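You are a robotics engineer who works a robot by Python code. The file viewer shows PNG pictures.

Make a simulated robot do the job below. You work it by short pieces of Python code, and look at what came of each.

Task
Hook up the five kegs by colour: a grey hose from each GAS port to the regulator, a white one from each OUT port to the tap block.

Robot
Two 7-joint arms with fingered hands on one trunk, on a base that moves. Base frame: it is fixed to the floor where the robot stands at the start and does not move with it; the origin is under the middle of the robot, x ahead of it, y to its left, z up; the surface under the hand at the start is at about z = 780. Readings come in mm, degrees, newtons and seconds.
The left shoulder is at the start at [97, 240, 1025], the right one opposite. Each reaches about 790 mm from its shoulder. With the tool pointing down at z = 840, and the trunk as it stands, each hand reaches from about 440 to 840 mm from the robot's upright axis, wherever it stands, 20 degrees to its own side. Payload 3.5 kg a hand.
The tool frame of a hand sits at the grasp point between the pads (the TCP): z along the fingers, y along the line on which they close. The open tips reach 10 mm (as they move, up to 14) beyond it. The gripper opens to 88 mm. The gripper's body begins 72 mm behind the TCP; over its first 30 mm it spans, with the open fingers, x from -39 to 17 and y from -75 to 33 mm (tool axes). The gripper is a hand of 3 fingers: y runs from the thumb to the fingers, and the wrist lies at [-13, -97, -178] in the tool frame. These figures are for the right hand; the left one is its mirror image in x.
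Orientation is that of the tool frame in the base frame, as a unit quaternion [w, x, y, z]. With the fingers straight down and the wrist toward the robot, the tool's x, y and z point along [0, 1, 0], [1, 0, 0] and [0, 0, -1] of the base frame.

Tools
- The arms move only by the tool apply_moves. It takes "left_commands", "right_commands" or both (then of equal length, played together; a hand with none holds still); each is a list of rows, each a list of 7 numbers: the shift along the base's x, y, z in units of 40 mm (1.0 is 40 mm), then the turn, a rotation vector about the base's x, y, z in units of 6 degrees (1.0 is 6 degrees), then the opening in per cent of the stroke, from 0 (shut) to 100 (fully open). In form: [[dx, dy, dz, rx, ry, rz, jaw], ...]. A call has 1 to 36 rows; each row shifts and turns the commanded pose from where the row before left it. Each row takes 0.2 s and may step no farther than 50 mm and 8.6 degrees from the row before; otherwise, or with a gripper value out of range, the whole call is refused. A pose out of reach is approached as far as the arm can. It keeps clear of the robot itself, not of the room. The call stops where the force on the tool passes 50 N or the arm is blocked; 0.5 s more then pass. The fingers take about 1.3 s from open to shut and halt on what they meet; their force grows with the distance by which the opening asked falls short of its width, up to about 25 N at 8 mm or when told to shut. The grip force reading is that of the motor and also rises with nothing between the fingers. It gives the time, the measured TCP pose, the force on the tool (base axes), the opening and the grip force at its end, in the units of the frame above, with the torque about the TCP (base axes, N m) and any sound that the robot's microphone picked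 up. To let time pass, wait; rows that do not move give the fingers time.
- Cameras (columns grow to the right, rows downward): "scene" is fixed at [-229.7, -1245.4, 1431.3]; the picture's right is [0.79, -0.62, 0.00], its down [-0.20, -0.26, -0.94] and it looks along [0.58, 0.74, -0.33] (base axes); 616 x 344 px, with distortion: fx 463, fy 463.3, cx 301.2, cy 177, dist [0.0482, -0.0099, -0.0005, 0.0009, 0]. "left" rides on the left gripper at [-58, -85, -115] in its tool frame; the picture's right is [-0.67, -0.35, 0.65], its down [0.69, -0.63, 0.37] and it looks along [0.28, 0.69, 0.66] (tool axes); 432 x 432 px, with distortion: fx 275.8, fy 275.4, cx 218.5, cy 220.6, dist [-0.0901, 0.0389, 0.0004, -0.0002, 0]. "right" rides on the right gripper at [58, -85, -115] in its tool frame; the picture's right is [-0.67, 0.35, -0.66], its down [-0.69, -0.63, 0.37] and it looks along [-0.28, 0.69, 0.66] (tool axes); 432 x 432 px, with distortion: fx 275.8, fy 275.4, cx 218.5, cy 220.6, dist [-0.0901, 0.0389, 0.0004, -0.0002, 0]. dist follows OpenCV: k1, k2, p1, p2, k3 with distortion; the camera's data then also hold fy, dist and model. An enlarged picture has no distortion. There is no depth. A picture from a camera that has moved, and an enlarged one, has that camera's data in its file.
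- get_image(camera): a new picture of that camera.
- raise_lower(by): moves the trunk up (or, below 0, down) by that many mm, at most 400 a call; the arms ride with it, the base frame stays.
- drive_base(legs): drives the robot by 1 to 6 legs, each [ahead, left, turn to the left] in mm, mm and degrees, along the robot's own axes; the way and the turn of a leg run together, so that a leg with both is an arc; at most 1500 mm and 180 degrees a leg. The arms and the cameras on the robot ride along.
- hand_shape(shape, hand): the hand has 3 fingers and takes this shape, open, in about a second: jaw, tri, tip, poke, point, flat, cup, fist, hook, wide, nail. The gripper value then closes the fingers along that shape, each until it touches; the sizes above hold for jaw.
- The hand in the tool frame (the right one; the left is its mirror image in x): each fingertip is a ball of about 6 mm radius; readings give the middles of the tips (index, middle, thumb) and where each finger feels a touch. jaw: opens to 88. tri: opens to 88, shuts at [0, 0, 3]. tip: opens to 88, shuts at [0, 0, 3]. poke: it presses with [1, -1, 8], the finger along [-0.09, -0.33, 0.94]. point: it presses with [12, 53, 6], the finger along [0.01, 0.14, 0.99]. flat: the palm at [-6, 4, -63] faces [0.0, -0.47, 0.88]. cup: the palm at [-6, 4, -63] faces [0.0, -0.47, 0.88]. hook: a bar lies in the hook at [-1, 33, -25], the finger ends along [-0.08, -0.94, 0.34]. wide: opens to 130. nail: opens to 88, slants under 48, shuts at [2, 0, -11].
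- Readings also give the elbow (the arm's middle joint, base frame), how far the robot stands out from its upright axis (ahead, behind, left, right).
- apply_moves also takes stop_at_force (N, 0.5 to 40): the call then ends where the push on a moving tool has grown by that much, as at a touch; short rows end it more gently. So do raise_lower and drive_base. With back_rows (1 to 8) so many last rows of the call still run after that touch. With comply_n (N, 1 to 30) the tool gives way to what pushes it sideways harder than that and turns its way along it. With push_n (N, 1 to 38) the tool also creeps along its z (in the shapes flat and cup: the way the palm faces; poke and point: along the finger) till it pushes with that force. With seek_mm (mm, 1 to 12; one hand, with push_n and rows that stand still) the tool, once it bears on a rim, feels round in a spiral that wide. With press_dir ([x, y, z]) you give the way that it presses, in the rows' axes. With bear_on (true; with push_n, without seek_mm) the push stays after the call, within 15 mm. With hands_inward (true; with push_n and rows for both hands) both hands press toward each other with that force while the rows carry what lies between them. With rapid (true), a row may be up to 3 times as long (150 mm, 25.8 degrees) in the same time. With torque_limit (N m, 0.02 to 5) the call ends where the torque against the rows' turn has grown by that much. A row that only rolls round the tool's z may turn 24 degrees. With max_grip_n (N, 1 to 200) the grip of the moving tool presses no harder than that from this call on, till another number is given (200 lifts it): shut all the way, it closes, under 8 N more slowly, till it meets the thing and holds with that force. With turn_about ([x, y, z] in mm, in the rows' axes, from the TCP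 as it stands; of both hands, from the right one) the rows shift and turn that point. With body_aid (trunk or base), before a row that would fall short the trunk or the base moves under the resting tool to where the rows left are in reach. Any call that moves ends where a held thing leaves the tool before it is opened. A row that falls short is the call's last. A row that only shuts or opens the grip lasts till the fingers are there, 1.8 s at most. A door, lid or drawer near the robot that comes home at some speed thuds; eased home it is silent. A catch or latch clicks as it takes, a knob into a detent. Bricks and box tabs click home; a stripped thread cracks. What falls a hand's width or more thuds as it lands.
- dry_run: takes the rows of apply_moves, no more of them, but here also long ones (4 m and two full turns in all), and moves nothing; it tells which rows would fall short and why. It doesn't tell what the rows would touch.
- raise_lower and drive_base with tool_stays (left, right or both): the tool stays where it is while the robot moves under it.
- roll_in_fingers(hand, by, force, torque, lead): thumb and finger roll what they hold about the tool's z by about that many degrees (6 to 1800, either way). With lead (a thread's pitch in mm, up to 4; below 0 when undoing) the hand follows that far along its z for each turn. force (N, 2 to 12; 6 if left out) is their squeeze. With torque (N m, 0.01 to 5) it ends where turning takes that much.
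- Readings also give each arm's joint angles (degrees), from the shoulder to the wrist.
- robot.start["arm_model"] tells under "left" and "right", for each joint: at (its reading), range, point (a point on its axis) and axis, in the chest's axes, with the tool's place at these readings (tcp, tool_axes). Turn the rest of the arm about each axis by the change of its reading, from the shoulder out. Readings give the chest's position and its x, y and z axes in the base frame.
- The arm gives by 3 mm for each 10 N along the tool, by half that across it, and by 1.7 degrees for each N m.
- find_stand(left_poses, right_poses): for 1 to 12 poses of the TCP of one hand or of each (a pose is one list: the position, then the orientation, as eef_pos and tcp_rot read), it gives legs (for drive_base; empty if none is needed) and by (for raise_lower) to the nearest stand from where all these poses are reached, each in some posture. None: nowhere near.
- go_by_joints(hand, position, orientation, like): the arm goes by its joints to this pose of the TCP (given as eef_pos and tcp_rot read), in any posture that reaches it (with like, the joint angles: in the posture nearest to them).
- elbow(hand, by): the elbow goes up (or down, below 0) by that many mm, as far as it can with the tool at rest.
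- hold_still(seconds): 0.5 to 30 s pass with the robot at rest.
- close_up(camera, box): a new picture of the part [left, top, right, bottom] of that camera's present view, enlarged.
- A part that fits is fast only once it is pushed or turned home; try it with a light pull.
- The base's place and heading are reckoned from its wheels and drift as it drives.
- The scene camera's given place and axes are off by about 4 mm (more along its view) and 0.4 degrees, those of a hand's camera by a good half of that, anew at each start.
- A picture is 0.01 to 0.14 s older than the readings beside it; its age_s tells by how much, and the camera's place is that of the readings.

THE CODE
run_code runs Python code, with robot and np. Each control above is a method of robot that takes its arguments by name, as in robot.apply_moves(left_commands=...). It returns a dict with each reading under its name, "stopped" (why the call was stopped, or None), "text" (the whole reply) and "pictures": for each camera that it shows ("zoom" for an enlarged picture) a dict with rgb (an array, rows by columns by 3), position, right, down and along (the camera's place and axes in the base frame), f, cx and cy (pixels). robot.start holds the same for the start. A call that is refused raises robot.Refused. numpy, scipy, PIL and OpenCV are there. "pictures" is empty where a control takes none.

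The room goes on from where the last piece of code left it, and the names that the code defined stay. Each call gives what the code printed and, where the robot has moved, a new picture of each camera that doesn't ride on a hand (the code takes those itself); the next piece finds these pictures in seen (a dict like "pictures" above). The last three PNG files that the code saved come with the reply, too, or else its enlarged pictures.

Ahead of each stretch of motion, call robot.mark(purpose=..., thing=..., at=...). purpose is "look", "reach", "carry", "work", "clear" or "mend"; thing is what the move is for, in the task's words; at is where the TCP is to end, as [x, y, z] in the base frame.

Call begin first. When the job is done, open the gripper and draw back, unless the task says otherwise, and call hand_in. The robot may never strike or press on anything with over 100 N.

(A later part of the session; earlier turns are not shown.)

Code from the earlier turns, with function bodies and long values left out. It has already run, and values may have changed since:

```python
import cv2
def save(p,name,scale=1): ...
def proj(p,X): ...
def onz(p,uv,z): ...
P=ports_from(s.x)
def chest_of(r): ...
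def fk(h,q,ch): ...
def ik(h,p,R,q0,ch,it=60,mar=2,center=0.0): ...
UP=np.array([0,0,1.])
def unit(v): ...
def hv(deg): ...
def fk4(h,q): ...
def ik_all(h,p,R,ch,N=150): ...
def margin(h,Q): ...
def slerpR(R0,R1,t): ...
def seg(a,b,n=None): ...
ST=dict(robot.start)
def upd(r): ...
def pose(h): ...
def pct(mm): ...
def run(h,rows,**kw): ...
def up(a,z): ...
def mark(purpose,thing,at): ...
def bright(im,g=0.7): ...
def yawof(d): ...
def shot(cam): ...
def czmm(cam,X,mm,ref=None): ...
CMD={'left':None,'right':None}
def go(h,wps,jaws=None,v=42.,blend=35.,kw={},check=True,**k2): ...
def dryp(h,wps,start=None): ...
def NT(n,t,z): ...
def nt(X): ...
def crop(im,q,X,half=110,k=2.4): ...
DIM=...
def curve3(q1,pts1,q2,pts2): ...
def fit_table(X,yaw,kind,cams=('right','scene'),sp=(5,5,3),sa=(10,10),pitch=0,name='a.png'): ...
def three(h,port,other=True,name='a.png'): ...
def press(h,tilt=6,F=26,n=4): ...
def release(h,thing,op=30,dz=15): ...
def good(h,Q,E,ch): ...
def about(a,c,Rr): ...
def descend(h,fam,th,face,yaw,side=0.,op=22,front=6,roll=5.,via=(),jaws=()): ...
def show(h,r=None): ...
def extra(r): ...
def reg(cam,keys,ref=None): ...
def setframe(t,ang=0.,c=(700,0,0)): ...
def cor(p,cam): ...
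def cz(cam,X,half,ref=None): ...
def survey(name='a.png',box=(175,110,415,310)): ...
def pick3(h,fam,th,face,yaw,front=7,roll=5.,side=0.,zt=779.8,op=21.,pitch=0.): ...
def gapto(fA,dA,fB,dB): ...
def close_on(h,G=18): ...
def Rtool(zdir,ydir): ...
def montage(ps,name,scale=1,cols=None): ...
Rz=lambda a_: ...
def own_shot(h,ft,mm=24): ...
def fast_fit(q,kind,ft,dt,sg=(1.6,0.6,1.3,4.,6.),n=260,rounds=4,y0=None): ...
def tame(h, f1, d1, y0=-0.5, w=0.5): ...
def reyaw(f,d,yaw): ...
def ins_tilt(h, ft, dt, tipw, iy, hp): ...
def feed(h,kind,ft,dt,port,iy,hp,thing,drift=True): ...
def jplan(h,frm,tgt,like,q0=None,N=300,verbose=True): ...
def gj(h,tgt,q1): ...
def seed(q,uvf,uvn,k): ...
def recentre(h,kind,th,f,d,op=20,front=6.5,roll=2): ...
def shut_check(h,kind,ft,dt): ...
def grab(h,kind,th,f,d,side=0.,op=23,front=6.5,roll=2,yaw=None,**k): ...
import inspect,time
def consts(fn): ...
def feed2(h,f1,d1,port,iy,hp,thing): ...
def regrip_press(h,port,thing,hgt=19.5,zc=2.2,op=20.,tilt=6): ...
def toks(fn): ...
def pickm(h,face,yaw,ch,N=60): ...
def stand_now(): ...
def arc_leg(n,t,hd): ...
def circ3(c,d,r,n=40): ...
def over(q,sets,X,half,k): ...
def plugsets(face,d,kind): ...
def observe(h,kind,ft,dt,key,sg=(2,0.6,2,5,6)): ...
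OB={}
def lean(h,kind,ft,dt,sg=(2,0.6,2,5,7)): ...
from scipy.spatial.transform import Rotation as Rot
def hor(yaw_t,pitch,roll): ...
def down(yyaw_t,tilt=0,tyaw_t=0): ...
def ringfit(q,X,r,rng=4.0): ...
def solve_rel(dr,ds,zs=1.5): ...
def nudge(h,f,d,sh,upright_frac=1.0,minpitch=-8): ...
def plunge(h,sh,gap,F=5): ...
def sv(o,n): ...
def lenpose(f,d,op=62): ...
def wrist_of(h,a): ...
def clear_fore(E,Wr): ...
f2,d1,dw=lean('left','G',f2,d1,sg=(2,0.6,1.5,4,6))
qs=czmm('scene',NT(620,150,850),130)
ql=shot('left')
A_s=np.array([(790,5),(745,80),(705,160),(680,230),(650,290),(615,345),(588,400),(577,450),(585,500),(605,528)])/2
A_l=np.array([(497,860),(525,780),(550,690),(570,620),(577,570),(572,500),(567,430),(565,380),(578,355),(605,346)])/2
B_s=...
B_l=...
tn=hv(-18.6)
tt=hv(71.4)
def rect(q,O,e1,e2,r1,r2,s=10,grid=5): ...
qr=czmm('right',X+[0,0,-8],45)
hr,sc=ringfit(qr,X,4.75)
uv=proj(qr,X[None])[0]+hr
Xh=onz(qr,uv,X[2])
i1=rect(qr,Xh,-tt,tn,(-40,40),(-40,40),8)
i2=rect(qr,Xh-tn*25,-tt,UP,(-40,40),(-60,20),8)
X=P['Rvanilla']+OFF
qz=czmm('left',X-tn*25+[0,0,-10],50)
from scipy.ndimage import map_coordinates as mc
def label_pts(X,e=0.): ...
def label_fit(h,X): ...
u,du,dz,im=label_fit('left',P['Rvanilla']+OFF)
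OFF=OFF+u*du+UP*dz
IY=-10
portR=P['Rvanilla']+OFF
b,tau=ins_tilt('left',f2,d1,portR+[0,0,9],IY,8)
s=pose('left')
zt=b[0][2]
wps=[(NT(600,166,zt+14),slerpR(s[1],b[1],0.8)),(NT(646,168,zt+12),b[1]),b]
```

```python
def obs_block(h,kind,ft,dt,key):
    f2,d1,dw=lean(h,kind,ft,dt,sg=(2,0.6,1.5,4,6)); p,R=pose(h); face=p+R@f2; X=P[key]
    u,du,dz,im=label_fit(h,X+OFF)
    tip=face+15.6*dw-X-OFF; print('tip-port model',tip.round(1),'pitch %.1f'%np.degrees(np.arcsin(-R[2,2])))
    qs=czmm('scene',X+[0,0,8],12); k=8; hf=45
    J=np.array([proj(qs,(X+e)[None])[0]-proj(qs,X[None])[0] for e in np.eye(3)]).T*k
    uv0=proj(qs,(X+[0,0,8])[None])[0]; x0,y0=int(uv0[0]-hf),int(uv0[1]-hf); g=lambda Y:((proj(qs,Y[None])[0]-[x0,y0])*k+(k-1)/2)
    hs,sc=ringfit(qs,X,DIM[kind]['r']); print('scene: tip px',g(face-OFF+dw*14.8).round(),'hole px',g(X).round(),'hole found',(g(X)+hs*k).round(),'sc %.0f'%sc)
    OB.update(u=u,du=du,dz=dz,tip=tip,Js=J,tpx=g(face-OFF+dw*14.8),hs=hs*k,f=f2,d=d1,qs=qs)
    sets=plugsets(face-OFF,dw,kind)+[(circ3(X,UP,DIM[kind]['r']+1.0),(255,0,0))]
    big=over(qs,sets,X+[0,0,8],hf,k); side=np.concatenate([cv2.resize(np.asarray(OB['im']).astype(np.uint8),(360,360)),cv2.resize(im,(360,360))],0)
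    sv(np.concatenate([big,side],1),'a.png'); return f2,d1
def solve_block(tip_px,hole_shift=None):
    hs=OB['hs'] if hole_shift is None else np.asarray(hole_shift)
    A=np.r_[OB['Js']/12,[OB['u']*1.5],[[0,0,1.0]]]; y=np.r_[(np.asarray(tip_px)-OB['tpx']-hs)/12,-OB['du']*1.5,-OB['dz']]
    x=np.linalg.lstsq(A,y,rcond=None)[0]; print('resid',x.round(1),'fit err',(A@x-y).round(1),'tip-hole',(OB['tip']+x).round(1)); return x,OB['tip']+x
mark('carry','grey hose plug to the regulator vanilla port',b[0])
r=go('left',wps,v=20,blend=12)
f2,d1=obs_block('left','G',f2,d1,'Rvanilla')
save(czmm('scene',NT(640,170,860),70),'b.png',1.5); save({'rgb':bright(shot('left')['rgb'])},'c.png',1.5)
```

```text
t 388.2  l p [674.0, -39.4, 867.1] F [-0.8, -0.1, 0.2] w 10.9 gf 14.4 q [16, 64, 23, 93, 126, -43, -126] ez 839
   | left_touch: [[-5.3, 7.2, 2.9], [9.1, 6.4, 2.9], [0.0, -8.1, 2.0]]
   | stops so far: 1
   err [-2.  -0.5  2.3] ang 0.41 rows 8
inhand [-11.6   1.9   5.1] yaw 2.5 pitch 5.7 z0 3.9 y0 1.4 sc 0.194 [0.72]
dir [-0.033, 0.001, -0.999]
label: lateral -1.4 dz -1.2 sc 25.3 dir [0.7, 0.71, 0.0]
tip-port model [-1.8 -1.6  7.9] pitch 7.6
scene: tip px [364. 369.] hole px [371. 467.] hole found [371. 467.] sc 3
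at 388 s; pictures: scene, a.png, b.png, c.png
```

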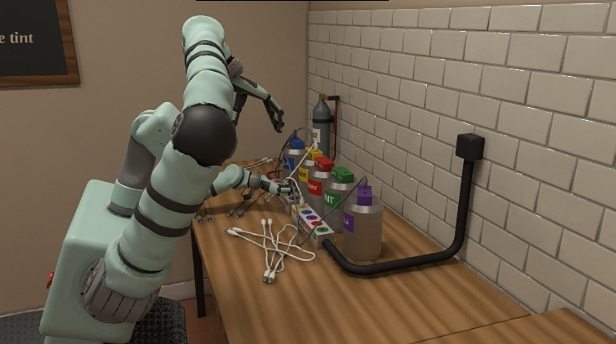

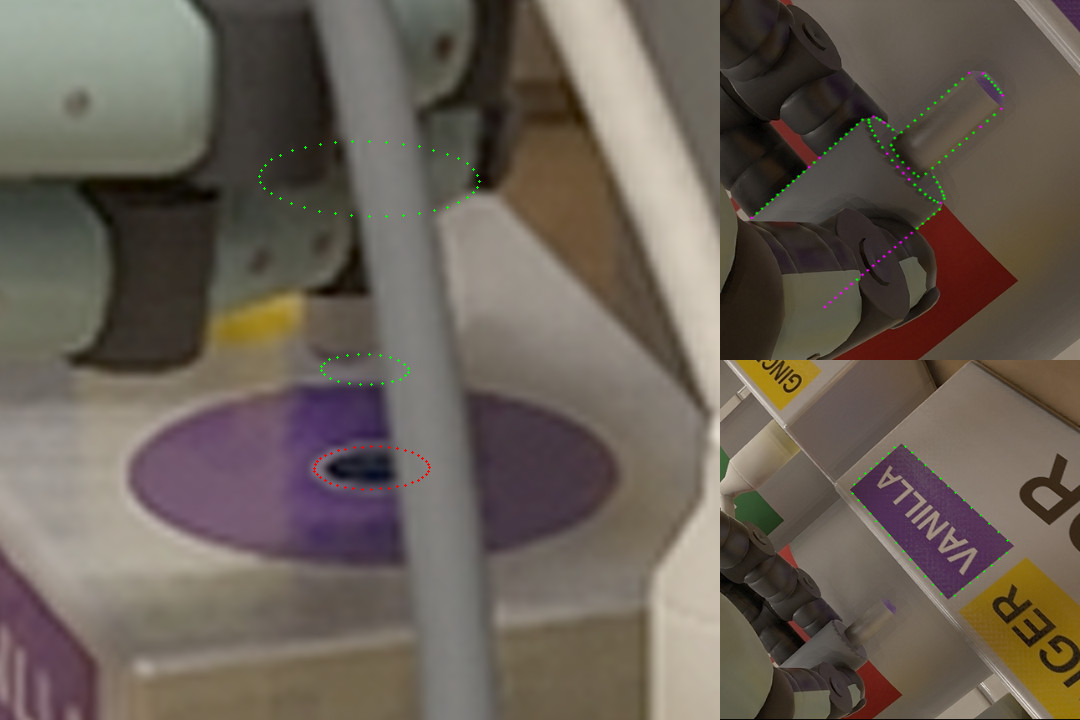

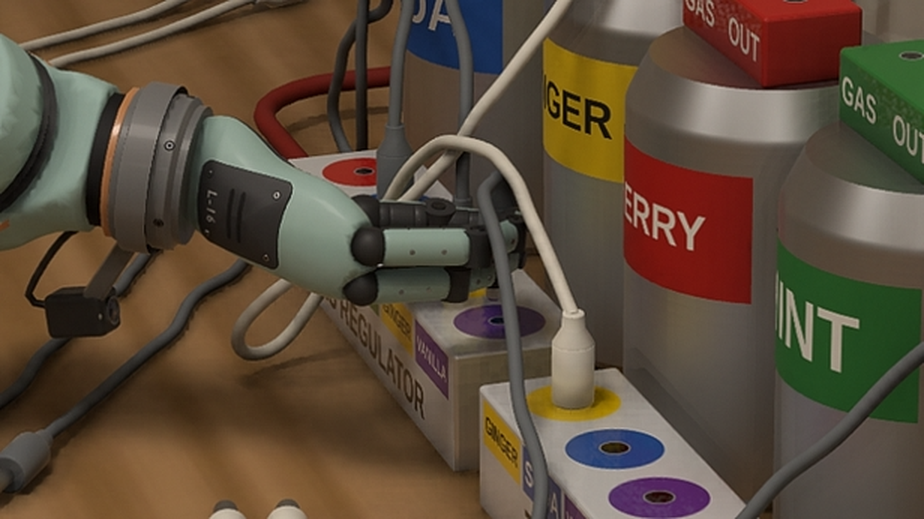

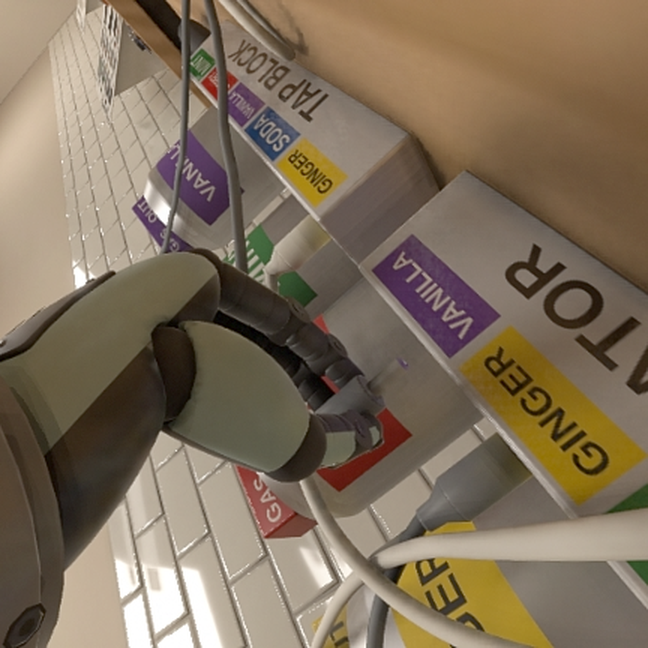

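```python
x,e=solve_block([347,347],[3,3])
r=robot.elbow(hand='left',by=55); upd(r); CMD['left']=None
print(ST['left_joint angles'],ST['left_elbow'],ST['left_eef_pos'],r['stopped'])
mark('work','grey hose plug into the regulator vanilla port',pose('left')[0]+[0,0,-22])
r=nudge('left',f2,d1,[-e[0],-e[1],3.5-e[2]],upright_frac=0.01)
OFF=OFF-x
f2,d1=obs_block('left','G',f2,d1,'Rvanilla')
```

```text
resid [-0.2  2.2  1.3] fit err [-0.   0.1  0.   0.1] tip-hole [-2.   0.6  9.1]
[10.1, 76.4, 15.4, 92.5, 148.6, -30.8, -144.9] [242.2, 171.1, 895.2] [674.3, -39.4, 866.6] None
t 390.0  l p [674.9, -40.3, 861.6] F [-1.1, 0.4, -0.3] w 10.9 gf 14.4 q [12, 74, 15, 92, 146, -32, -144] ez 890
   | left_touch: [[-5.1, 7.0, 3.2], [9.0, 7.0, 3.3], [0.5, -8.1, 1.4]]
   | stops so far: 1
inhand [-9.2  0.5  6.2] yaw 1.7 pitch 4.9 z0 5.4 y0 0.2 sc 0.202 [0.78]
dir [-0.044, 0.018, -0.999]
label: lateral 1.4 dz 1.0 sc 29.9 dir [0.72, 0.7, 0.0]
tip-port model [1.  0.3 6.1] pitch 7.6
scene: tip px [380. 376.] hole px [371. 467.] hole found [371. 467.] sc 1
at 390 s; pictures: scene, a.png
```

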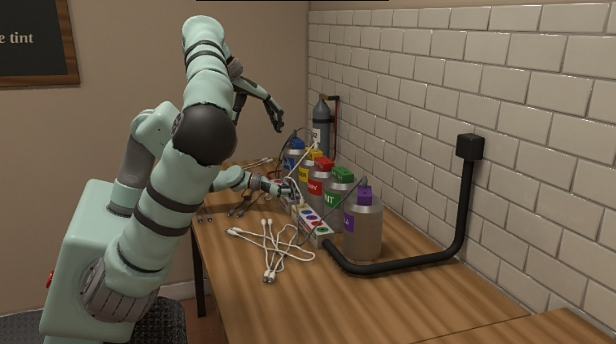

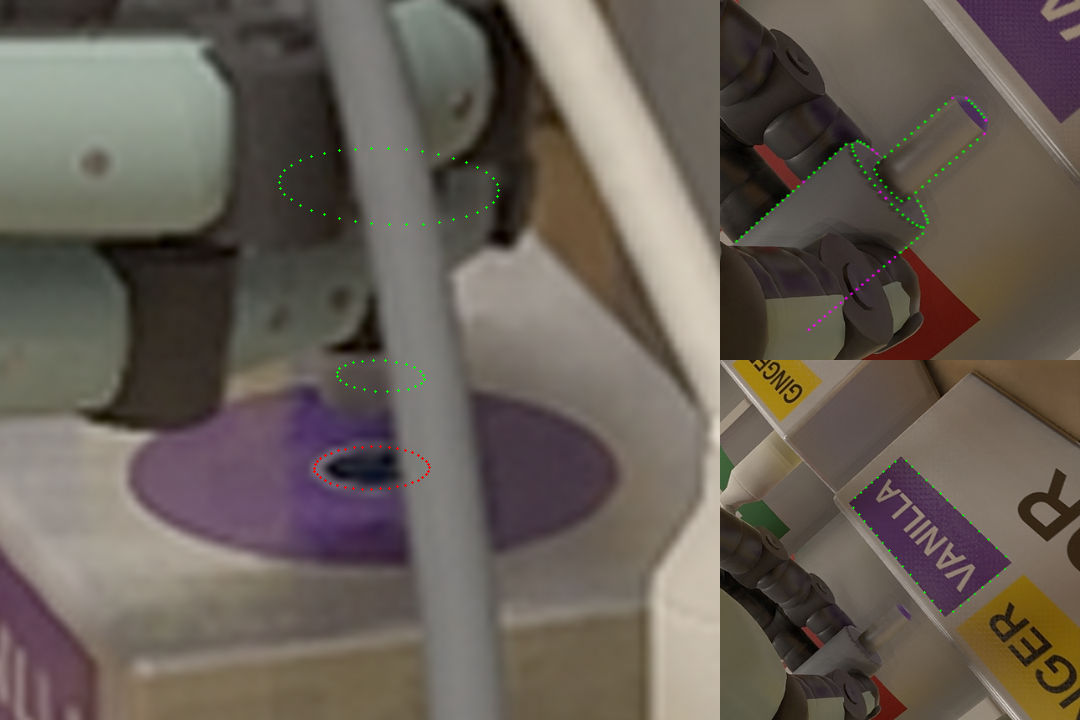

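```python
x,e=solve_block([365,395],[3,3])
d=plunge('left',[-e[0],-e[1]],e[2],F=6)
f2,d1,dw=lean('left','G',f2,d1,sg=(2,0.6,1.5,4,6))
montage([OB['im'],crop(czmm('scene',P['Rvanilla']+[0,0,15],12)['rgb'],czmm('scene',P['Rvanilla']+[0,0,15],12),P['Rvanilla']+[0,0,15],72,3)],'a.png')
```

```text
resid [-1.8 -0.2 -0.9] fit err [-0.   0.1  0.   0.1] tip-hole [-0.8  0.1  5.2]
t 391.9 stopped in row 6 (left hand): the force on the tool changed by as much as was asked; the commanded pose now lies on the row's line, as far along as the tool got l p [677.0, -41.1, 849.5] F [-0.3, -0.6, 2.2] w 10.6 gf 13.6 q [14, 69, 17, 91, 138, -36, -138] ez 864
   | left_touch: [[-5.3, 7.0, 2.9], [9.7, 7.8, 2.3], [-0.5, -6.6, 2.4]]
   | stops so far: 1
depth 6.9
inhand [-7.8  0.5  4.9] yaw 0.5 pitch 3.9 z0 4.4 y0 0.4 sc 0.172 [0.62]
dir [-0.059, 0.042, -0.997]
at 392 s; pictures: scene, a.png
```

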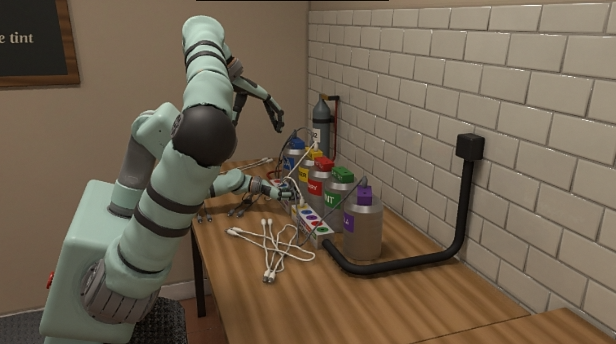

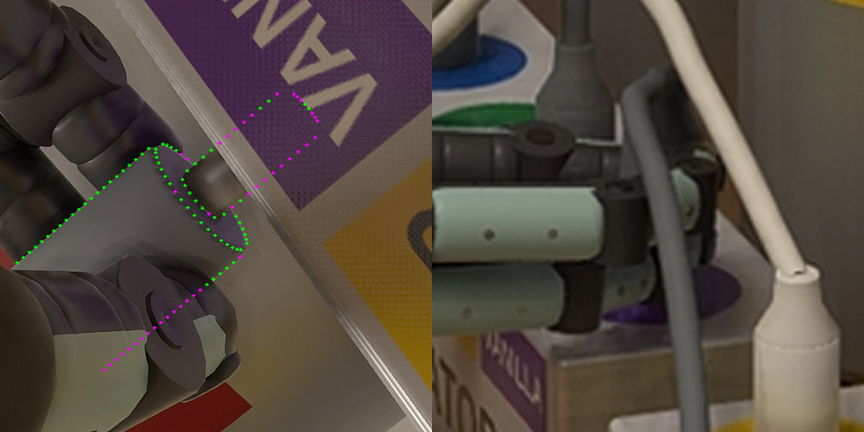

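```python
p,R=pose('left'); ax=unit(np.cross(UP,R[:,2]))
rows=[[-0.4/40,0.3/40,-2/40,*(ax*1.5/6).tolist(),0]]*2+[[0,0,0,0,0,0,0]]
r=run('left',rows,push_n=8,press_dir=[0,0,-1],max_grip_n=18); CMD['left']=None
gap=pose('left')[0][2]-7.5-(P['Rvanilla'][2]+0.0); print('gap',gap)
def regrip_press(h,sh,thing,op=20.,tilt=3):
    e=np.asarray(sh,float); mark('work',thing,pose(h)[0]+e)
    run(h,[[0,0,0,0,0,0,pct(op)]]+[[*(e/2/40).tolist(),0,0,0,pct(op)]]*2); CMD[h]=None
    run(h,[[0,0,0,0,0,0,0]],max_grip_n=25); CMD[h]=None
    return press(h,tilt=tilt)
if gap<7.5:
    sn=regrip_press('left',hv(IY)*2.0+[0,0,8.0],'grey hose plug into the regulator vanilla port'); print('snap',sn)
    if sn: release('left','grey hose plug in the regulator')
three('left',P['Rvanilla'],other=False)
```

```text
t 392.6  l p [676.8, -40.3, 846.5] F [0.7, -1.2, 6.5] w 10.0 gf 17.0 q [14, 71, 16, 91, 138, -36, -136] ez 870
   | left_touch: [[-2.4, 7.8, 3.7], [8.7, 7.1, 3.2], [1.5, -6.6, 1.9]]
   | stops so far: 1
gap 8.200511762575275
at 393 s; pictures: scene, a.png
```

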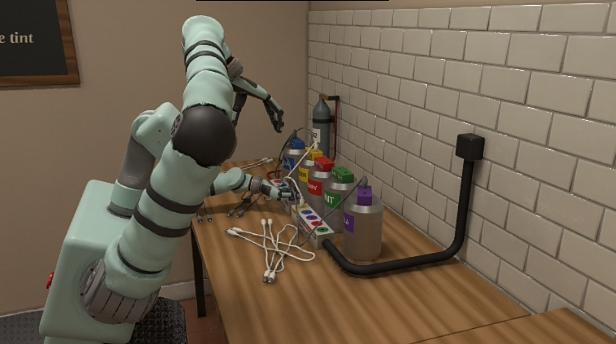

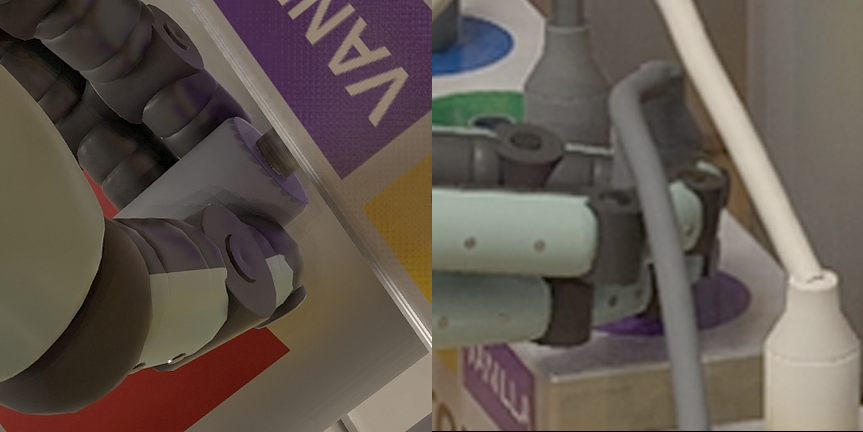

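```python
f2,d1,dw=lean('left','G',np.array([-6.8,0,4]),d1,sg=(2,0.6,1.5,4,6))
p,R=pose('left'); sh=R@np.array([f2[0]+14.0,0,np.clip(f2[2]-3.2,0,2.5)]); print(f2,sh)
sn=regrip_press('left',sh,'grey hose plug into the regulator vanilla port'); print('snap',sn)
if sn: release('left','grey hose plug in the regulator')
three('left',P['Rvanilla'],other=False)
```

```text
inhand [-9.3 -0.2  1.8] yaw -0.1 pitch 1.5 z0 1.6 y0 -0.2 sc 0.095 [0.28]
dir [-0.141, 0.07, -0.988]
[-9.4 -0.4  1.6] [ 0.8 -0.3  4.5]
t 394.3  l p [678.5, -39.4, 847.9] F [0.3, 0.0, 0.4] w 19.4 gf 0.1 q [14, 72, 15, 91, 138, -36, -135] ez 875
   | stops so far: 1
t 395.2  l p [678.3, -38.5, 849.1] F [-0.2, -0.3, 0.2] w 10.3 gf 25.0 q [14, 72, 16, 91, 138, -36, -135] ez 875
   | left_touch: [[-4.0, 6.9, 2.4], [9.2, 7.3, 2.9], [0.1, -8.8, 2.3]]
   | stops so far: 1
t 397.1  l p [677.4, -40.5, 839.7] F [-0.3, 1.7, 22.8] w 6.9 gf 25.0 q [15, 72, 13, 89, 138, -37, -133] ez 878
   | left_touch: [[-4.4, 8.5, 5.2], [8.5, 7.5, 3.2], [3.7, -8.4, 2.1]]
   | heard: snap
   | stops so far: 1
[[-3.8, 10.0, 3.5], [8.9, 10.1, 2.8], [2.9, -10.8, 1.3]]
snap True
t 398.6  l p [678.2, -39.7, 842.2] F [0.5, 0.6, 0.7] w 29.4 gf 0.1 q [14, 74, 14, 90, 137, -36, -131] ez 885
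   | stops so far: 1
at 399 s; pictures: scene, a.png
```

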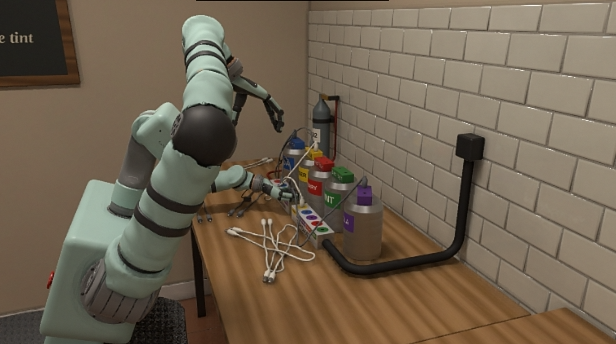

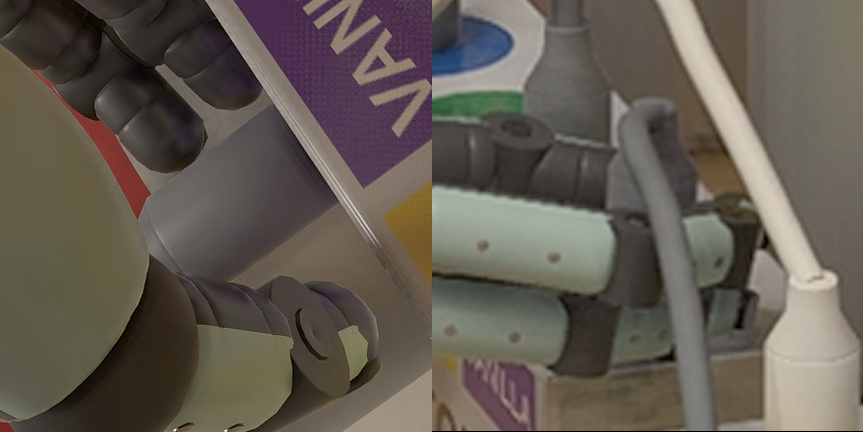

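```python
r_=robot.dry_run(left_commands=[[-1,0,0.2,0,0,0,30]]); print(r_['text'], [k for k in r_.keys()])
print(toks(dryp)); print(toks(ik)); print(toks(go)); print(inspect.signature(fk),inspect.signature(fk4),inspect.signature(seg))
```

```text
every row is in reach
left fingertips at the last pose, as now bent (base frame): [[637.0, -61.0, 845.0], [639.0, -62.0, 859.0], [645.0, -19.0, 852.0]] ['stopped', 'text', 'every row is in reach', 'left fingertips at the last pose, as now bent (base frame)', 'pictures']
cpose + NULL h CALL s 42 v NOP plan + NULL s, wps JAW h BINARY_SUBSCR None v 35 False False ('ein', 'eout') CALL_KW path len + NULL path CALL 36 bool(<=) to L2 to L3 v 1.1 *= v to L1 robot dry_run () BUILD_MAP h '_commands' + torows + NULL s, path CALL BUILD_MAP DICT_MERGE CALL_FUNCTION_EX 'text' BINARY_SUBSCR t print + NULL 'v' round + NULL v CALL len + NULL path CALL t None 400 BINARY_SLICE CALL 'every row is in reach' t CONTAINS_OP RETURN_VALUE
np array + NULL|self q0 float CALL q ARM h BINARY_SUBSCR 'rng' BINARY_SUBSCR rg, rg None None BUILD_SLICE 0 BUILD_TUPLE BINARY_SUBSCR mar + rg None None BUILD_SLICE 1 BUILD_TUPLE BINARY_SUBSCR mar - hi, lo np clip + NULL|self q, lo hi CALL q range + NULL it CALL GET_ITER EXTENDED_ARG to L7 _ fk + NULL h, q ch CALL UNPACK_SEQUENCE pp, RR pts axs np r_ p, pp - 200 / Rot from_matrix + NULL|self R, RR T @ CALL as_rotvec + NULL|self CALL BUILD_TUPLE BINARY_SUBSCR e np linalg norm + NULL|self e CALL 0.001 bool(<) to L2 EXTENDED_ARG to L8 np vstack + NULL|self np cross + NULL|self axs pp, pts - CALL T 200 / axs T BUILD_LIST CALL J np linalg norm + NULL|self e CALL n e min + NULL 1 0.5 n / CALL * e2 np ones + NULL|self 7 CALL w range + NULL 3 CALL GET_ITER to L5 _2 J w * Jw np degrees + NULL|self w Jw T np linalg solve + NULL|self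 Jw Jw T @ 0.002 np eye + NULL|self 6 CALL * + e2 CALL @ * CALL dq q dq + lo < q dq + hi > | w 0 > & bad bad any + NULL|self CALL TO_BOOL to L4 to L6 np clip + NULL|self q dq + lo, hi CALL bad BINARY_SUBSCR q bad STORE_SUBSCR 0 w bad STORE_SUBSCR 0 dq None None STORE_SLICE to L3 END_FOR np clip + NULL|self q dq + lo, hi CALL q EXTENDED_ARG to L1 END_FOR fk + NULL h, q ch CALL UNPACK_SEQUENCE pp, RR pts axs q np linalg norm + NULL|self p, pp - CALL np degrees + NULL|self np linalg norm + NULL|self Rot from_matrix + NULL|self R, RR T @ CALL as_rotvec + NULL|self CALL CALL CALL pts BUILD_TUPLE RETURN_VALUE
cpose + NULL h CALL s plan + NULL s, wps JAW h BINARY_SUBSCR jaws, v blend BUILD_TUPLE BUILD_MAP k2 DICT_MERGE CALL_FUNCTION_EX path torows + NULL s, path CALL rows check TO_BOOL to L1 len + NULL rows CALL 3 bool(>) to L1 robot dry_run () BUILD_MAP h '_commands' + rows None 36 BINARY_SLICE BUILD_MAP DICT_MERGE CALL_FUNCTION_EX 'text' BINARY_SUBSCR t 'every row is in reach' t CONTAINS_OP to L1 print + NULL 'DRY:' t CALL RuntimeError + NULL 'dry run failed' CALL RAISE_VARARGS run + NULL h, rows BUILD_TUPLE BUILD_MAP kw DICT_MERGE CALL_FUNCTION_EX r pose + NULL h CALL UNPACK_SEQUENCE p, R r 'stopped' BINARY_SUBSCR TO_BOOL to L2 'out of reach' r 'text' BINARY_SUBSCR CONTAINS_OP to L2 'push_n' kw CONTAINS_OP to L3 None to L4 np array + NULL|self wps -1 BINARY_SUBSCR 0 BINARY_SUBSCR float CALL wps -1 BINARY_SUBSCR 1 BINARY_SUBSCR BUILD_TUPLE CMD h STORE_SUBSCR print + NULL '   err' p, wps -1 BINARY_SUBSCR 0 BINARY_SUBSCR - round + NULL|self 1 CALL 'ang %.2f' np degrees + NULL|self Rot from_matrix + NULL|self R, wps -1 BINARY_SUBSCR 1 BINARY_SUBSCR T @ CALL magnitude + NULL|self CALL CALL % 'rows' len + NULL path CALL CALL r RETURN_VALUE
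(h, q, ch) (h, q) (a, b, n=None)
at 399 s; pictures: scene
```

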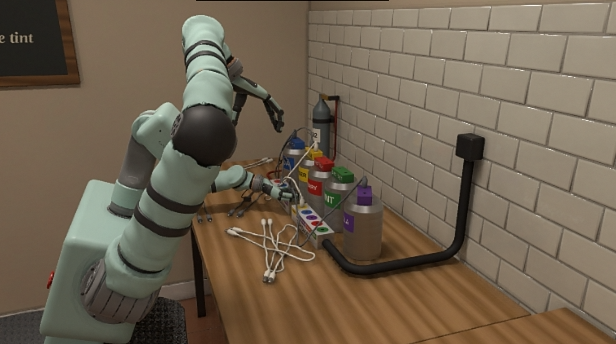

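```python
def emu(h,q0,wps,ch=None,start=None,W=None):
    ch=chest_of(ST) if ch is None else ch; q=np.array(q0,float)
    cur=fk(h,q,ch)[:2] if start is None else start; out=[]
    for w in wps:
        n=max(2,int(max(np.linalg.norm(w[0]-cur[0])/12,np.degrees(Rot.from_matrix(w[1]@cur[1].T).magnitude())/3)))
        for i in range(1,n+1):
            p=cur[0]+(w[0]-cur[0])*i/n; R=slerpR(cur[1],w[1],i/n)
            q,ep,er,pts=ik(h,p,R,q,ch,it=20)
            out.append(np.r_[q,pts[3],clear_fore(pts[3],wrist_of(h,(p,R))),ep])
        cur=w
    return np.array(out)
ch=chest_of(ST)
# case A
qa=[105,49,-79,85,143,-68,-31]; sA=fk('left',np.array(qa,float),ch)[:2]; RB=fk('left',np.array([27,45,54,93,132,-106,-98.]),ch)[1]
o=emu('left',qa,[up(sA,45),(NT(548,-90,865),slerpR(sA[1],RB,0.15)),(NT(548,100,880),slerpR(sA[1],RB,0.6)),(NT(565,200,874),RB)]); print(o[-1].round(),'true [27,45,54,93,132,-106,-98] 770')
qa=[128,36,-105,99,91,-84,140]; sA=fk('left',np.array(qa,float),ch)[:2]; B=fk('left',np.array([133,73,-113,101,-8,-23,47.]),ch)[:2]
o=emu('left',qa,[up(sA,40),(NT(585,-290,905),slerpR(sA[1],B[1],0.5)),(NT(650,-205,1025),slerpR(sA[1],B[1],0.95)),B]); print(o[-1].round(),'true [133,73,-113,101,-8,-23,47] 1119')
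qa=[131,21,-129,57,-9,60,81]; sA=fk('left',np.array(qa,float),ch)[:2]; B=fk('left',np.array([131,74,-111,102,-14,-24,54.]),ch)[:2]
o=emu('left',qa,[up(sA,45),(NT(560,-320,930),slerpR(sA[1],B[1],0.55)),(NT(630,-190,1030),B[1]),B]); print(o[-1].round(),'true [131,74,-111,102,-14,-24,54] 1112')
qa=[146,23,-111,106,4,-41,69]; sA=fk('left',np.array(qa,float),ch)[:2]; B=fk('left',np.array([137,24,-130,60,-8,62,83.]),ch)[:2]
o=emu('left',qa,[(NT(560,-450,900),slerpR(sA[1],B[1],0.6)),B]); print(o[-1].round(),'true [137,24,-130,60,-8,62,83] 1111')
qa=[142,41,-122,112,79,-53,117]; sA=fk('left',np.array(qa,float),ch)[:2]; B=fk('left',np.array([109,48,-78,81,150,-76,-31.]),ch)[:2]
o=emu('left',qa,[up(sA,25),B]); print(o[-1].round(),'true [109,48,-78,81,150,-76,-31] 1017')
```

```text
[ 168.  143. -145.   93.  162.  -58. -144.  186.  180.  931.  151.    4.] true [27,45,54,93,132,-106,-98] 770
[ 136.   72. -118.  101.  -12.  -24.   54.  381.  -12. 1125.  259.    0.] true [133,73,-113,101,-8,-23,47] 1119
[ 144.   69. -130.  102.  -27.  -29.   78.  373.  -25. 1148.  254.    0.] true [131,74,-111,102,-14,-24,54] 1112
[ 140.   21. -138.   60.    2.   63.   77.  353. -265. 1115.  230.    0.] true [137,24,-130,60,-8,62,83] 1111
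[ 112.   49.  -84.   81.  154.  -73.  -35.  426. -122. 1030.  227.    0.] true [109,48,-78,81,150,-76,-31] 1017
at 399 s; pictures: none, as the robot has not moved
```

```python
RG=np.array(robot.start['arm_model']['left']['range']); MID=RG.mean(1); HR=(RG[:,1]-RG[:,0])/2
def emu(h,q0,wps,ch=None,start=None,k=0.0,pw=1):
    ch=chest_of(ST) if ch is None else ch; q=np.array(q0,float)
    cur=fk(h,q,ch)[:2] if start is None else start; out=[]
    for w in wps:
        n=max(2,int(max(np.linalg.norm(w[0]-cur[0])/12,np.degrees(Rot.from_matrix(w[1]@cur[1].T).magnitude())/2.3)))
        for i in range(1,n+1):
            p=cur[0]+(w[0]-cur[0])*i/n; R=slerpR(cur[1],w[1],i/n)
            pp,RR,pts,axs=fk(h,q,ch); J=np.vstack([np.cross(axs,pp-pts).T/200,axs.T]); nv=np.linalg.svd(J)[2][-1]
            u=(q-MID)/HR; q=q-k*nv*(nv@(np.sign(u)*abs(u)**pw))
            q,ep,er,pts=ik(h,p,R,q,ch,it=20)
            out.append(np.r_[q,pts[3],clear_fore(pts[3],wrist_of(h,(p,R))),ep])
        cur=w
    return np.array(out)
F_=lambda q:fk('left',np.array(q,float),ch)[:2]
cases=[]
qa,qb=[105,49,-79,85,143,-68,-31],[27,45,54,93,132,-106,-98]; A,B=F_(qa),F_(qb); cases.append((qa,qb,[up(A,45),(NT(548,-90,865),slerpR(A[1],B[1],0.15)),(NT(548,100,880),slerpR(A[1],B[1],0.6)),B]))
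qa,qb=[128,36,-105,99,91,-84,140],[133,73,-113,101,-8,-23,47]; A,B=F_(qa),F_(qb); cases.append((qa,qb,[up(A,40),(NT(585,-290,905),slerpR(A[1],B[1],0.5)),(NT(650,-205,1025),slerpR(A[1],B[1],0.95)),B]))
qa,qb=[131,21,-129,57,-9,60,81],[131,74,-111,102,-14,-24,54]; A,B=F_(qa),F_(qb); cases.append((qa,qb,[up(A,45),(NT(560,-320,930),slerpR(A[1],B[1],0.55)),(NT(630,-190,1030),B[1]),B]))
qa,qb=[146,23,-111,106,4,-41,69],[137,24,-130,60,-8,62,83]; A,B=F_(qa),F_(qb); cases.append((qa,qb,[(NT(560,-450,900),slerpR(A[1],B[1],0.6)),B]))
qa,qb=[142,41,-122,112,79,-53,117],[109,48,-78,81,150,-76,-31]; A,B=F_(qa),F_(qb); cases.append((qa,qb,[up(A,25),B]))
qa,qb=[1,67,38,92,151,-67,-128],[16,64,23,93,126,-43,-126]; A,B=F_(qa),F_(qb); cases.append((qa,qb,[(NT(600,166,879),slerpR(A[1],B[1],0.8)),B]))
for pw in (1,3,7):
  for k in (0.3,1,3):
    print(pw,k,[int(abs(emu('left',qa,w,k=k,pw=pw)[-1,:7]-qb).max()) for qa,qb,w in cases])
```

```text
1 0.3 [196, 4, 20, 10, 2, 2]
1 1 [196, 26, 9, 11, 5, 0]
1 3 [18, 62, 15, 10, 20, 5]
3 0.3 [196, 0, 21, 10, 3, 2]
3 1 [196, 12, 14, 9, 0, 1]
3 3 [196, 33, 2, 7, 10, 3]
7 0.3 [196, 4, 22, 9, 4, 3]
7 1 [196, 0, 17, 9, 3, 2]
7 3 [196, 10, 6, 6, 0, 0]
at 399 s; pictures: none, as the robot has not moved
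```

```python
def elb(h,wps,q0=None,start=None,ch=None,verbose=True):
    q0=ST[h+'_joint angles'] if q0 is None else q0; worst=999
    for pw,k in ((1,3),(1,1),(3,3),(7,3)):
        o=emu(h,q0,wps,ch=ch,start=start,k=k,pw=pw); worst=min(worst,o[:,10].min())
        if verbose: print('  end',o[-1,:7].round(),'elbow',nt(o[-1,7:10]).round(),'min clear %.0f'%o[:,10].min(),'min ez %.0f'%o[:,9].min(),'err %.1f'%o[:,11].max(),'margin %.0f'%margin(h,o[:,:7]).min())
    return worst
qs=czmm('scene',NT(470,260,800),170); save(qs,'a.png',2)
fa,da,_=fit_table(np.array([496,37,788.]),-145,'G',cams=('scene',),sp=(4,4,0.3),sa=(8,2),name='b.png')
fb,db,_=fit_table(np.array([477,60,788.]),-137,'G',cams=('scene',),sp=(4,4,0.3),sa=(8,2),name='c.png')
a,ft,dt=pick3('left','B',3,fa,yawof(da),front=6.5,roll=2,op=23)
s=pose('left'); pre=up(a,45)
for mid in [(NT(540,200,930),slerpR(s[1],a[1],0.35)),(NT(540,220,950),hor(35,25,0))]:
    wps=[(s[0]-s[1][:,2]*55+UP*3,s[1]),mid,pre]
    print(dryp('left',wps+[a])); elb('left',wps+[a])
Q,E=ik_all('left',*a,chest_of(ST),300); last=[]
for k in np.argsort(Q[:,0]):
    m=float(margin('left',Q[k][None])[0])
    if m>12 and all(abs(Q[k]-l).max()>25 for l in last): print(Q[k].round(),nt(E[k]).round(),round(m)); last.append(Q[k])
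```

```text
plug [497.1  37.6 787.7] nt [459.1 194.2 787.7] yaw -145.7 pitch -1.8 sc 0.45
plug [476.7  63.3 787.4] nt [431.6 212.  787.4] yaw -144.3 pitch -2.8 sc 0.49
v 42 14 every row is in reach
left fingertips at the last pose, as now bent (base frame): [[515.0, 23.0, 789.0], [526.0, 31.0, 789.0], [495.0, 61.0, 789.0]]
True
  end [ -9.  75.  40.  98. 131. -85. -15.] elbow [117. 247. 916.] min clear 114 min ez 877 err 0.1 margin 28
  end [-31.  87.  45.  96. 141. -66. -29.] elbow [114. 252. 994.] min clear 116 min ez 887 err 0.2 margin 20
  end [-23.  84.  42.  97. 137. -72. -24.] elbow [112. 252. 968.] min clear 115 min ez 885 err 0.1 margin 23
  end [-40.  90.  48.  96. 145. -62. -34.] elbow [ 117.  250. 1014.] min clear 116 min ez 887 err 0.2 margin 17
v 42 15 every row is in reach
left fingertips at the last pose, as now bent (base frame): [[515.0, 23.0, 789.0], [526.0, 31.0, 790.0], [495.0, 62.0, 789.0]]
True
  end [-10.  75.  40.  98. 131. -85. -15.] elbow [117. 247. 917.] min clear 114 min ez 877 err 0.1 margin 27
  end [-39.  90.  48.  96. 145. -62. -34.] elbow [ 116.  250. 1012.] min clear 116 min ez 887 err 0.2 margin 13
  end [-24.  84.  42.  97. 138. -71. -25.] elbow [112. 252. 972.] min clear 115 min ez 885 err 0.1 margin 22
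  end [-42.  91.  50.  96. 146. -61. -35.] elbow [ 118.  249. 1019.] min clear 116 min ez 887 err 0.2 margin 4
[-51.  94.  55.  95. -60.  57. 110.] [ 122.  246. 1037.] 15
[-51.  94.  55.  95. 150. -57. -40.] [ 122.  246. 1037.] 14
[-24.  84.  42.  97. 138. -71. -25.] [112. 252. 974.] 26
[-24.  84.  42.  97. -81.  71. 116.] [112. 252. 974.] 42
[  -2.   70.   41.   98. -108.   94.  114.] [125. 240. 886.] 46
[ -1.  69.  41.  98. 128. -96.  -8.] [127. 238. 878.] 36
[  10.  135.  -44.   99. -140.  -50.  -94.] [ 215.  173. 1156.] 12
[ 10. 135. -44.  99.  13.  50.  59.] [ 215.  173. 1156.] 12
[  14.   57.   45.   99. -135.  120.  102.] [163. 209. 817.] 29
[  16.   55.   46.   99.  127. -124.    6.] [169. 204. 809.] 37
[  27.   46.   52.   99.  133. -150.   21.] [213. 168. 776.] 14
[ 36. 127. -57. 100. -10.  47.  78.] [ 177.  202. 1130.] 20
[ 64. 124. -78. 101. -28.  48.  90.] [ 155.  219. 1104.] 23
[ 93. 124. -99. 101. -43.  51.  99.] [ 140.  229. 1079.] 23
[112.  33. 113. 100.  46. 151. -22.] [ 449.    3. 1006.] 13
[ 112.   33.  113.  100.   -8. -151.  -76.] [ 449.    3. 1006.] 13
[ 118.  126. -118.  100.  -58.   56.  105.] [ 128.  235. 1050.] 21
[ 120.  127. -120.  100.  151.  -56.  -44.] [ 127.  236. 1047.] 13
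[ 121.   38.  120.  100.  -33. -130.  -95.] [ 440.   13. 1054.] 27
[123.  40. 121. 100.  54. 126.  -7.] [ 437.   17. 1066.] 26
[ 134.   47.  128.   99.  -59. -106. -110.] [ 410.   40. 1118.] 19
[138.  50. 130.  99.  54. 100.   6.] [ 399.   49. 1131.] 17
[ 145.  133. -134.   99.  -76.   66.  111.] [ 116.  239. 1002.] 13
[ 146.  133. -134.   99.  139.  -67.  -32.] [116. 239. 999.] 13
at 399 s; pictures: scene, a.png, b.png, c.png
```

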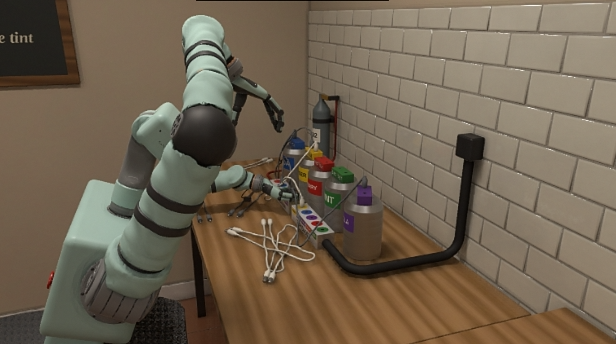

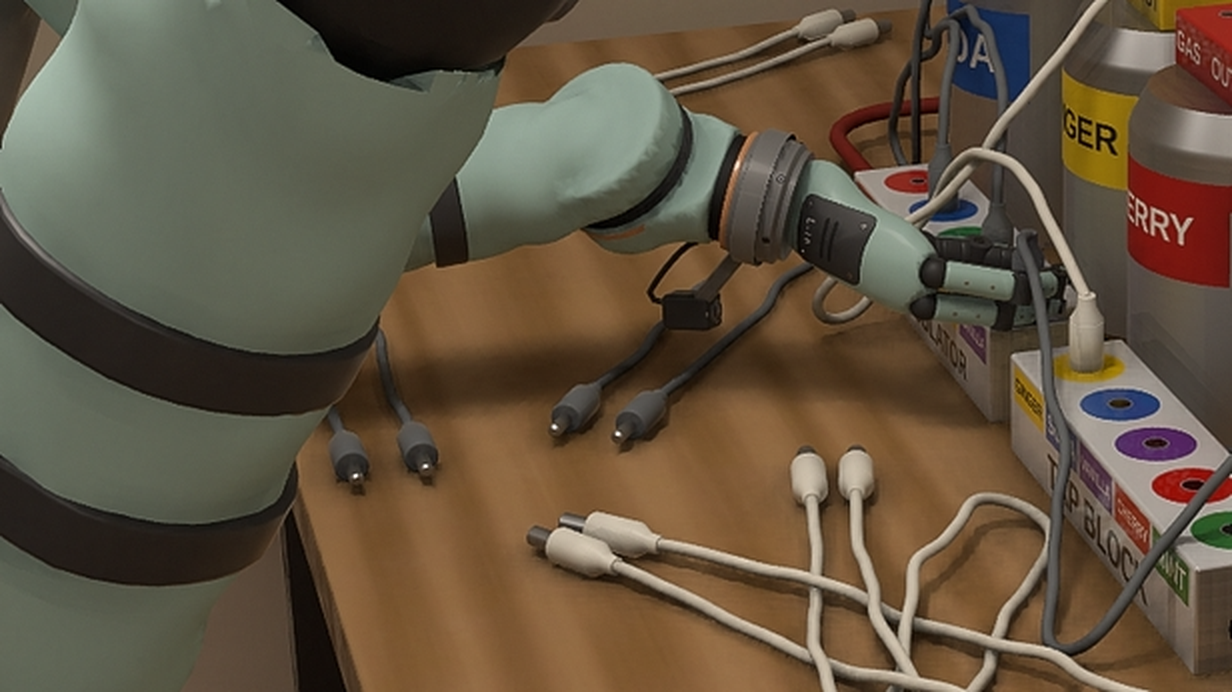

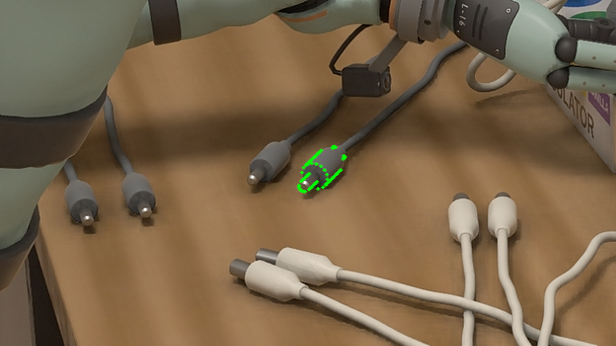

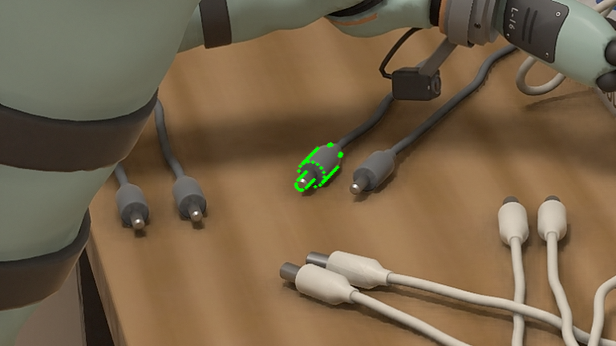

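```python
ch=chest_of(ST)
for iy in (-10,-25):
  b,tau=ins_tilt('left',ft,dt,P['Gmint']+OFF+[0,0,7],iy,0)
  w2=[up(a,45),(NT(540,140,930),slerpR(a[1],b[1],0.5)),(NT(650,60,1030),slerpR(a[1],b[1],0.95)),b,up(b,-25)]
  for q0 in ([-24,84,42,97,138,-71,-25],[-24,84,42,97,-81,71,116],[36,127,-57,100,-10,47,78],[93,124,-99,101,-43,51,99],[10,100,0,99,-40,55,100]):
    q0=ik('left',*a,np.array(q0,float),ch)[0]; print(iy,q0.round()); elb('left',w2,q0=q0)
```

```text
-10 [-24.  84.  42.  97. 138. -71. -25.]
  end [ 55.  61.  -1.  92.  86. -39. -88.] elbow [325. 166. 868.] min clear 89 min ez 868 err 0.2 margin 24
  end [ 55.  67.  -8.  92.  87. -32. -87.] elbow [318. 181. 891.] min clear 111 min ez 891 err 0.2 margin 23
  end [ 55.  67.  -8.  92.  87. -33. -87.] elbow [319. 181. 890.] min clear 111 min ez 890 err 0.2 margin 24
  end [ 58.  75. -19.  92.  89. -22. -86.] elbow [310. 197. 928.] min clear 149 min ez 928 err 0.2 margin 23
-10 [-24.  84.  42.  97. -82.  71. 116.]
  end [  59.   77.  -21.   92. -100.   20.   84.] elbow [309. 199. 935.] min clear 155 min ez 935 err 0.2 margin 28
  end [-32. 141.  28.  84. -71. -35. 129.] elbow [ 310.  131. 1126.] min clear 199 min ez 962 err 0.2 margin 6
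  end [-33. 140.  30.  84. -72. -34. 129.] elbow [ 309.  135. 1123.] min clear 199 min ez 959 err 0.2 margin 7
  end [-34. 139.  31.  84. -73. -33. 128.] elbow [ 308.  137. 1120.] min clear 199 min ez 965 err 0.2 margin 8
-10 [ 36. 127. -58. 100. -10.  47.  78.]
  end [ 82.  90. -59.  94.  -3.   1.  11.] elbow [ 302.  204. 1013.] min clear 200 min ez 1013 err 0.2 margin 9
  end [ 81.  90. -58.  93. -14.   1.  22.] elbow [ 302.  204. 1012.] min clear 200 min ez 1012 err 0.2 margin 9
  end [ 81.  89. -58.  93. -24.   1.  32.] elbow [ 302.  204. 1012.] min clear 200 min ez 1012 err 0.2 margin 10
  end [ 81.  89. -58.  93. -26.   1.  34.] elbow [ 302.  204. 1012.] min clear 200 min ez 1012 err 0.2 margin 10
-10 [ 93. 124. -99. 101. -43.  51.  99.]
  end [ 81.  89. -58.  93. -23.   1.  31.] elbow [ 302.  204. 1012.] min clear 200 min ez 1012 err 0.2 margin 13
  end [ 80.  89. -56.  93. -57.   1.  64.] elbow [ 302.  204. 1009.] min clear 200 min ez 1009 err 0.2 margin 14
  end [ 79.  89. -55.  93. -67.   2.  73.] elbow [ 302.  205. 1007.] min clear 200 min ez 1007 err 0.2 margin 15
  end [ 99.  92. -82.  94. -92.  -8. 109.] elbow [ 303.  199. 1043.] min clear 200 min ez 1043 err 0.2 margin 15
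-10 [-41.  91.  49.  96. -67.  61. 112.]
  end [ 60.  78. -23.  92. -99.  19.  84.] elbow [308. 200. 941.] min clear 161 min ez 941 err 0.2 margin 24
  end [-35. 139.  34.  84. -74. -32. 128.] elbow [ 308.  140. 1117.] min clear 200 min ez 997 err 0.2 margin 8
  end [-35. 139.  33.  84. -74. -32. 128.] elbow [ 308.  140. 1118.] min clear 200 min ez 984 err 0.2 margin 8
  end [-38. 137.  39.  84. -78. -29. 126.] elbow [ 305.  148. 1109.] min clear 200 min ez 999 err 0.2 margin 10
-25 [-24.  84.  42.  97. 138. -71. -25.]
  end [  60.   48.   15.   80.  110.  -69. -109.] elbow [356. 121. 843.] min clear 63 min ez 843 err 0.2 margin 24
  end [  59.   52.   11.   79.  114.  -64. -111.] elbow [349. 135. 852.] min clear 72 min ez 852 err 0.2 margin 23
  end [  60.   50.   13.   80.  112.  -66. -110.] elbow [353. 128. 847.] min clear 67 min ez 847 err 0.2 margin 24
  end [  58.   56.    6.   79.  117.  -59. -114.] elbow [343. 148. 863.] min clear 83 min ez 863 err 0.2 margin 23
-25 [-24.  84.  42.  97. -82.  71. 116.]
  end [ 60.  72. -15.  79. -62.  41.  30.] elbow [322. 187. 920.] min clear 141 min ez 920 err 0.1 margin 33
  end [ 59.  69. -11.  79. -68.  44.  32.] elbow [325. 182. 909.] min clear 129 min ez 909 err 0.1 margin 33
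  end [ 59.  68.  -9.  79. -71.  45.  32.] elbow [326. 180. 904.] min clear 124 min ez 904 err 0.1 margin 33
  end [ 59.  67.  -8.  79. -72.  46.  33.] elbow [327. 178. 902.] min clear 122 min ez 902 err 0.1 margin 33
-25 [ 36. 127. -58. 100. -10.  47.  78.]
  end [ 77.  86. -51.  80. -13.  31.   2.] elbow [311. 200. 996.] min clear 200 min ez 996 err 0.1 margin 11
  end [ 85.  88. -64.  81.  -1.  31.  -7.] elbow [ 311.  199. 1014.] min clear 200 min ez 1014 err 0.2 margin 11
  end [ 90.  89. -71.  81.   6.  31. -12.] elbow [ 311.  197. 1023.] min clear 200 min ez 1023 err 0.2 margin 11
  end [ 94.  89. -76.  81.  10.  32. -15.] elbow [ 311.  196. 1030.] min clear 200 min ez 1030 err 0.2 margin 12
-25 [ 93. 124. -99. 101. -43.  51.  99.]
  end [ 83.  88. -60.  81.  -4.  31.  -5.] elbow [ 311.  199. 1009.] min clear 200 min ez 1009 err 0.2 margin 15
  end [106.  90. -92.  81.  21.  34. -24.] elbow [ 313.  191. 1050.] min clear 200 min ez 1050 err 0.1 margin 15
  end [107.  90. -94.  81.  22.  34. -26.] elbow [ 313.  190. 1052.] min clear 200 min ez 1052 err 0.1 margin 15
  end [ 120.   89. -112.   81.   33.   38.  -34.] elbow [ 316.  181. 1073.] min clear 200 min ez 1052 err 0.1 margin 15
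-25 [-41.  91.  49.  96. -67.  61. 112.]
  end [ 61.  73. -18.  79. -58.  40.  28.] elbow [320. 190. 926.] min clear 147 min ez 926 err 0.1 margin 24
  end [ 61.  73. -17.  79. -58.  40.  28.] elbow [320. 189. 926.] min clear 146 min ez 926 err 0.1 margin 23
  end [ 60.  71. -13.  79. -64.  42.  31.] elbow [323. 185. 916.] min clear 136 min ez 916 err 0.1 margin 24
  end [ 60.  72. -16.  79. -60.  40.  29.] elbow [321. 188. 923.] min clear 143 min ez 923 err 0.1 margin 23
at 399 s; pictures: none, as the robot has not moved
```

```python
s=pose('left'); CMD['left']=None
wps=[(s[0]-s[1][:,2]*55+UP*3,s[1]),(NT(535,200,915),slerpR(s[1],a[1],0.4)),pre]
mark('reach','grey hose plug for the mint keg',a[0])
r=go('left',wps,jaws=[pct(30),pct(28),pct(26)],v=36)
f,d,_=fit_table(fa,yawof(da),'G',cams=('left',),sp=(4,4,0.3),sa=(6,1.5))
fb,db,_=fit_table(fb,yawof(db),'G',cams=('left',),sp=(4,4,0.3),sa=(6,1.5),name='b.png')
print('spacing',(fb-f)@hv(yawof(d)-90))
save(czmm('scene',NT(600,250,850),170),'c.png',2)
```

```text
t 402.6  l p [505.9, 42.2, 836.8] F [0.3, 0.6, -1.0] w 26.2 gf 0.1 q [-42, 89, 60, 97, 146, -71, -25] ez 1022
   | stops so far: 1
   err [-1.1 -1.4  0.9] ang 0.23 rows 17
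plug [497.2  33.7 787.8] nt [460.5 190.5 787.8] yaw -143.8 pitch -0.3 sc 0.48
plug [477.4  59.1 787.1] nt [433.6 208.2 787.1] yaw -141.3 pitch -0.9 sc 0.52
spacing 32.191780215447025
at 403 s; pictures: scene, a.png, b.png, c.png
```

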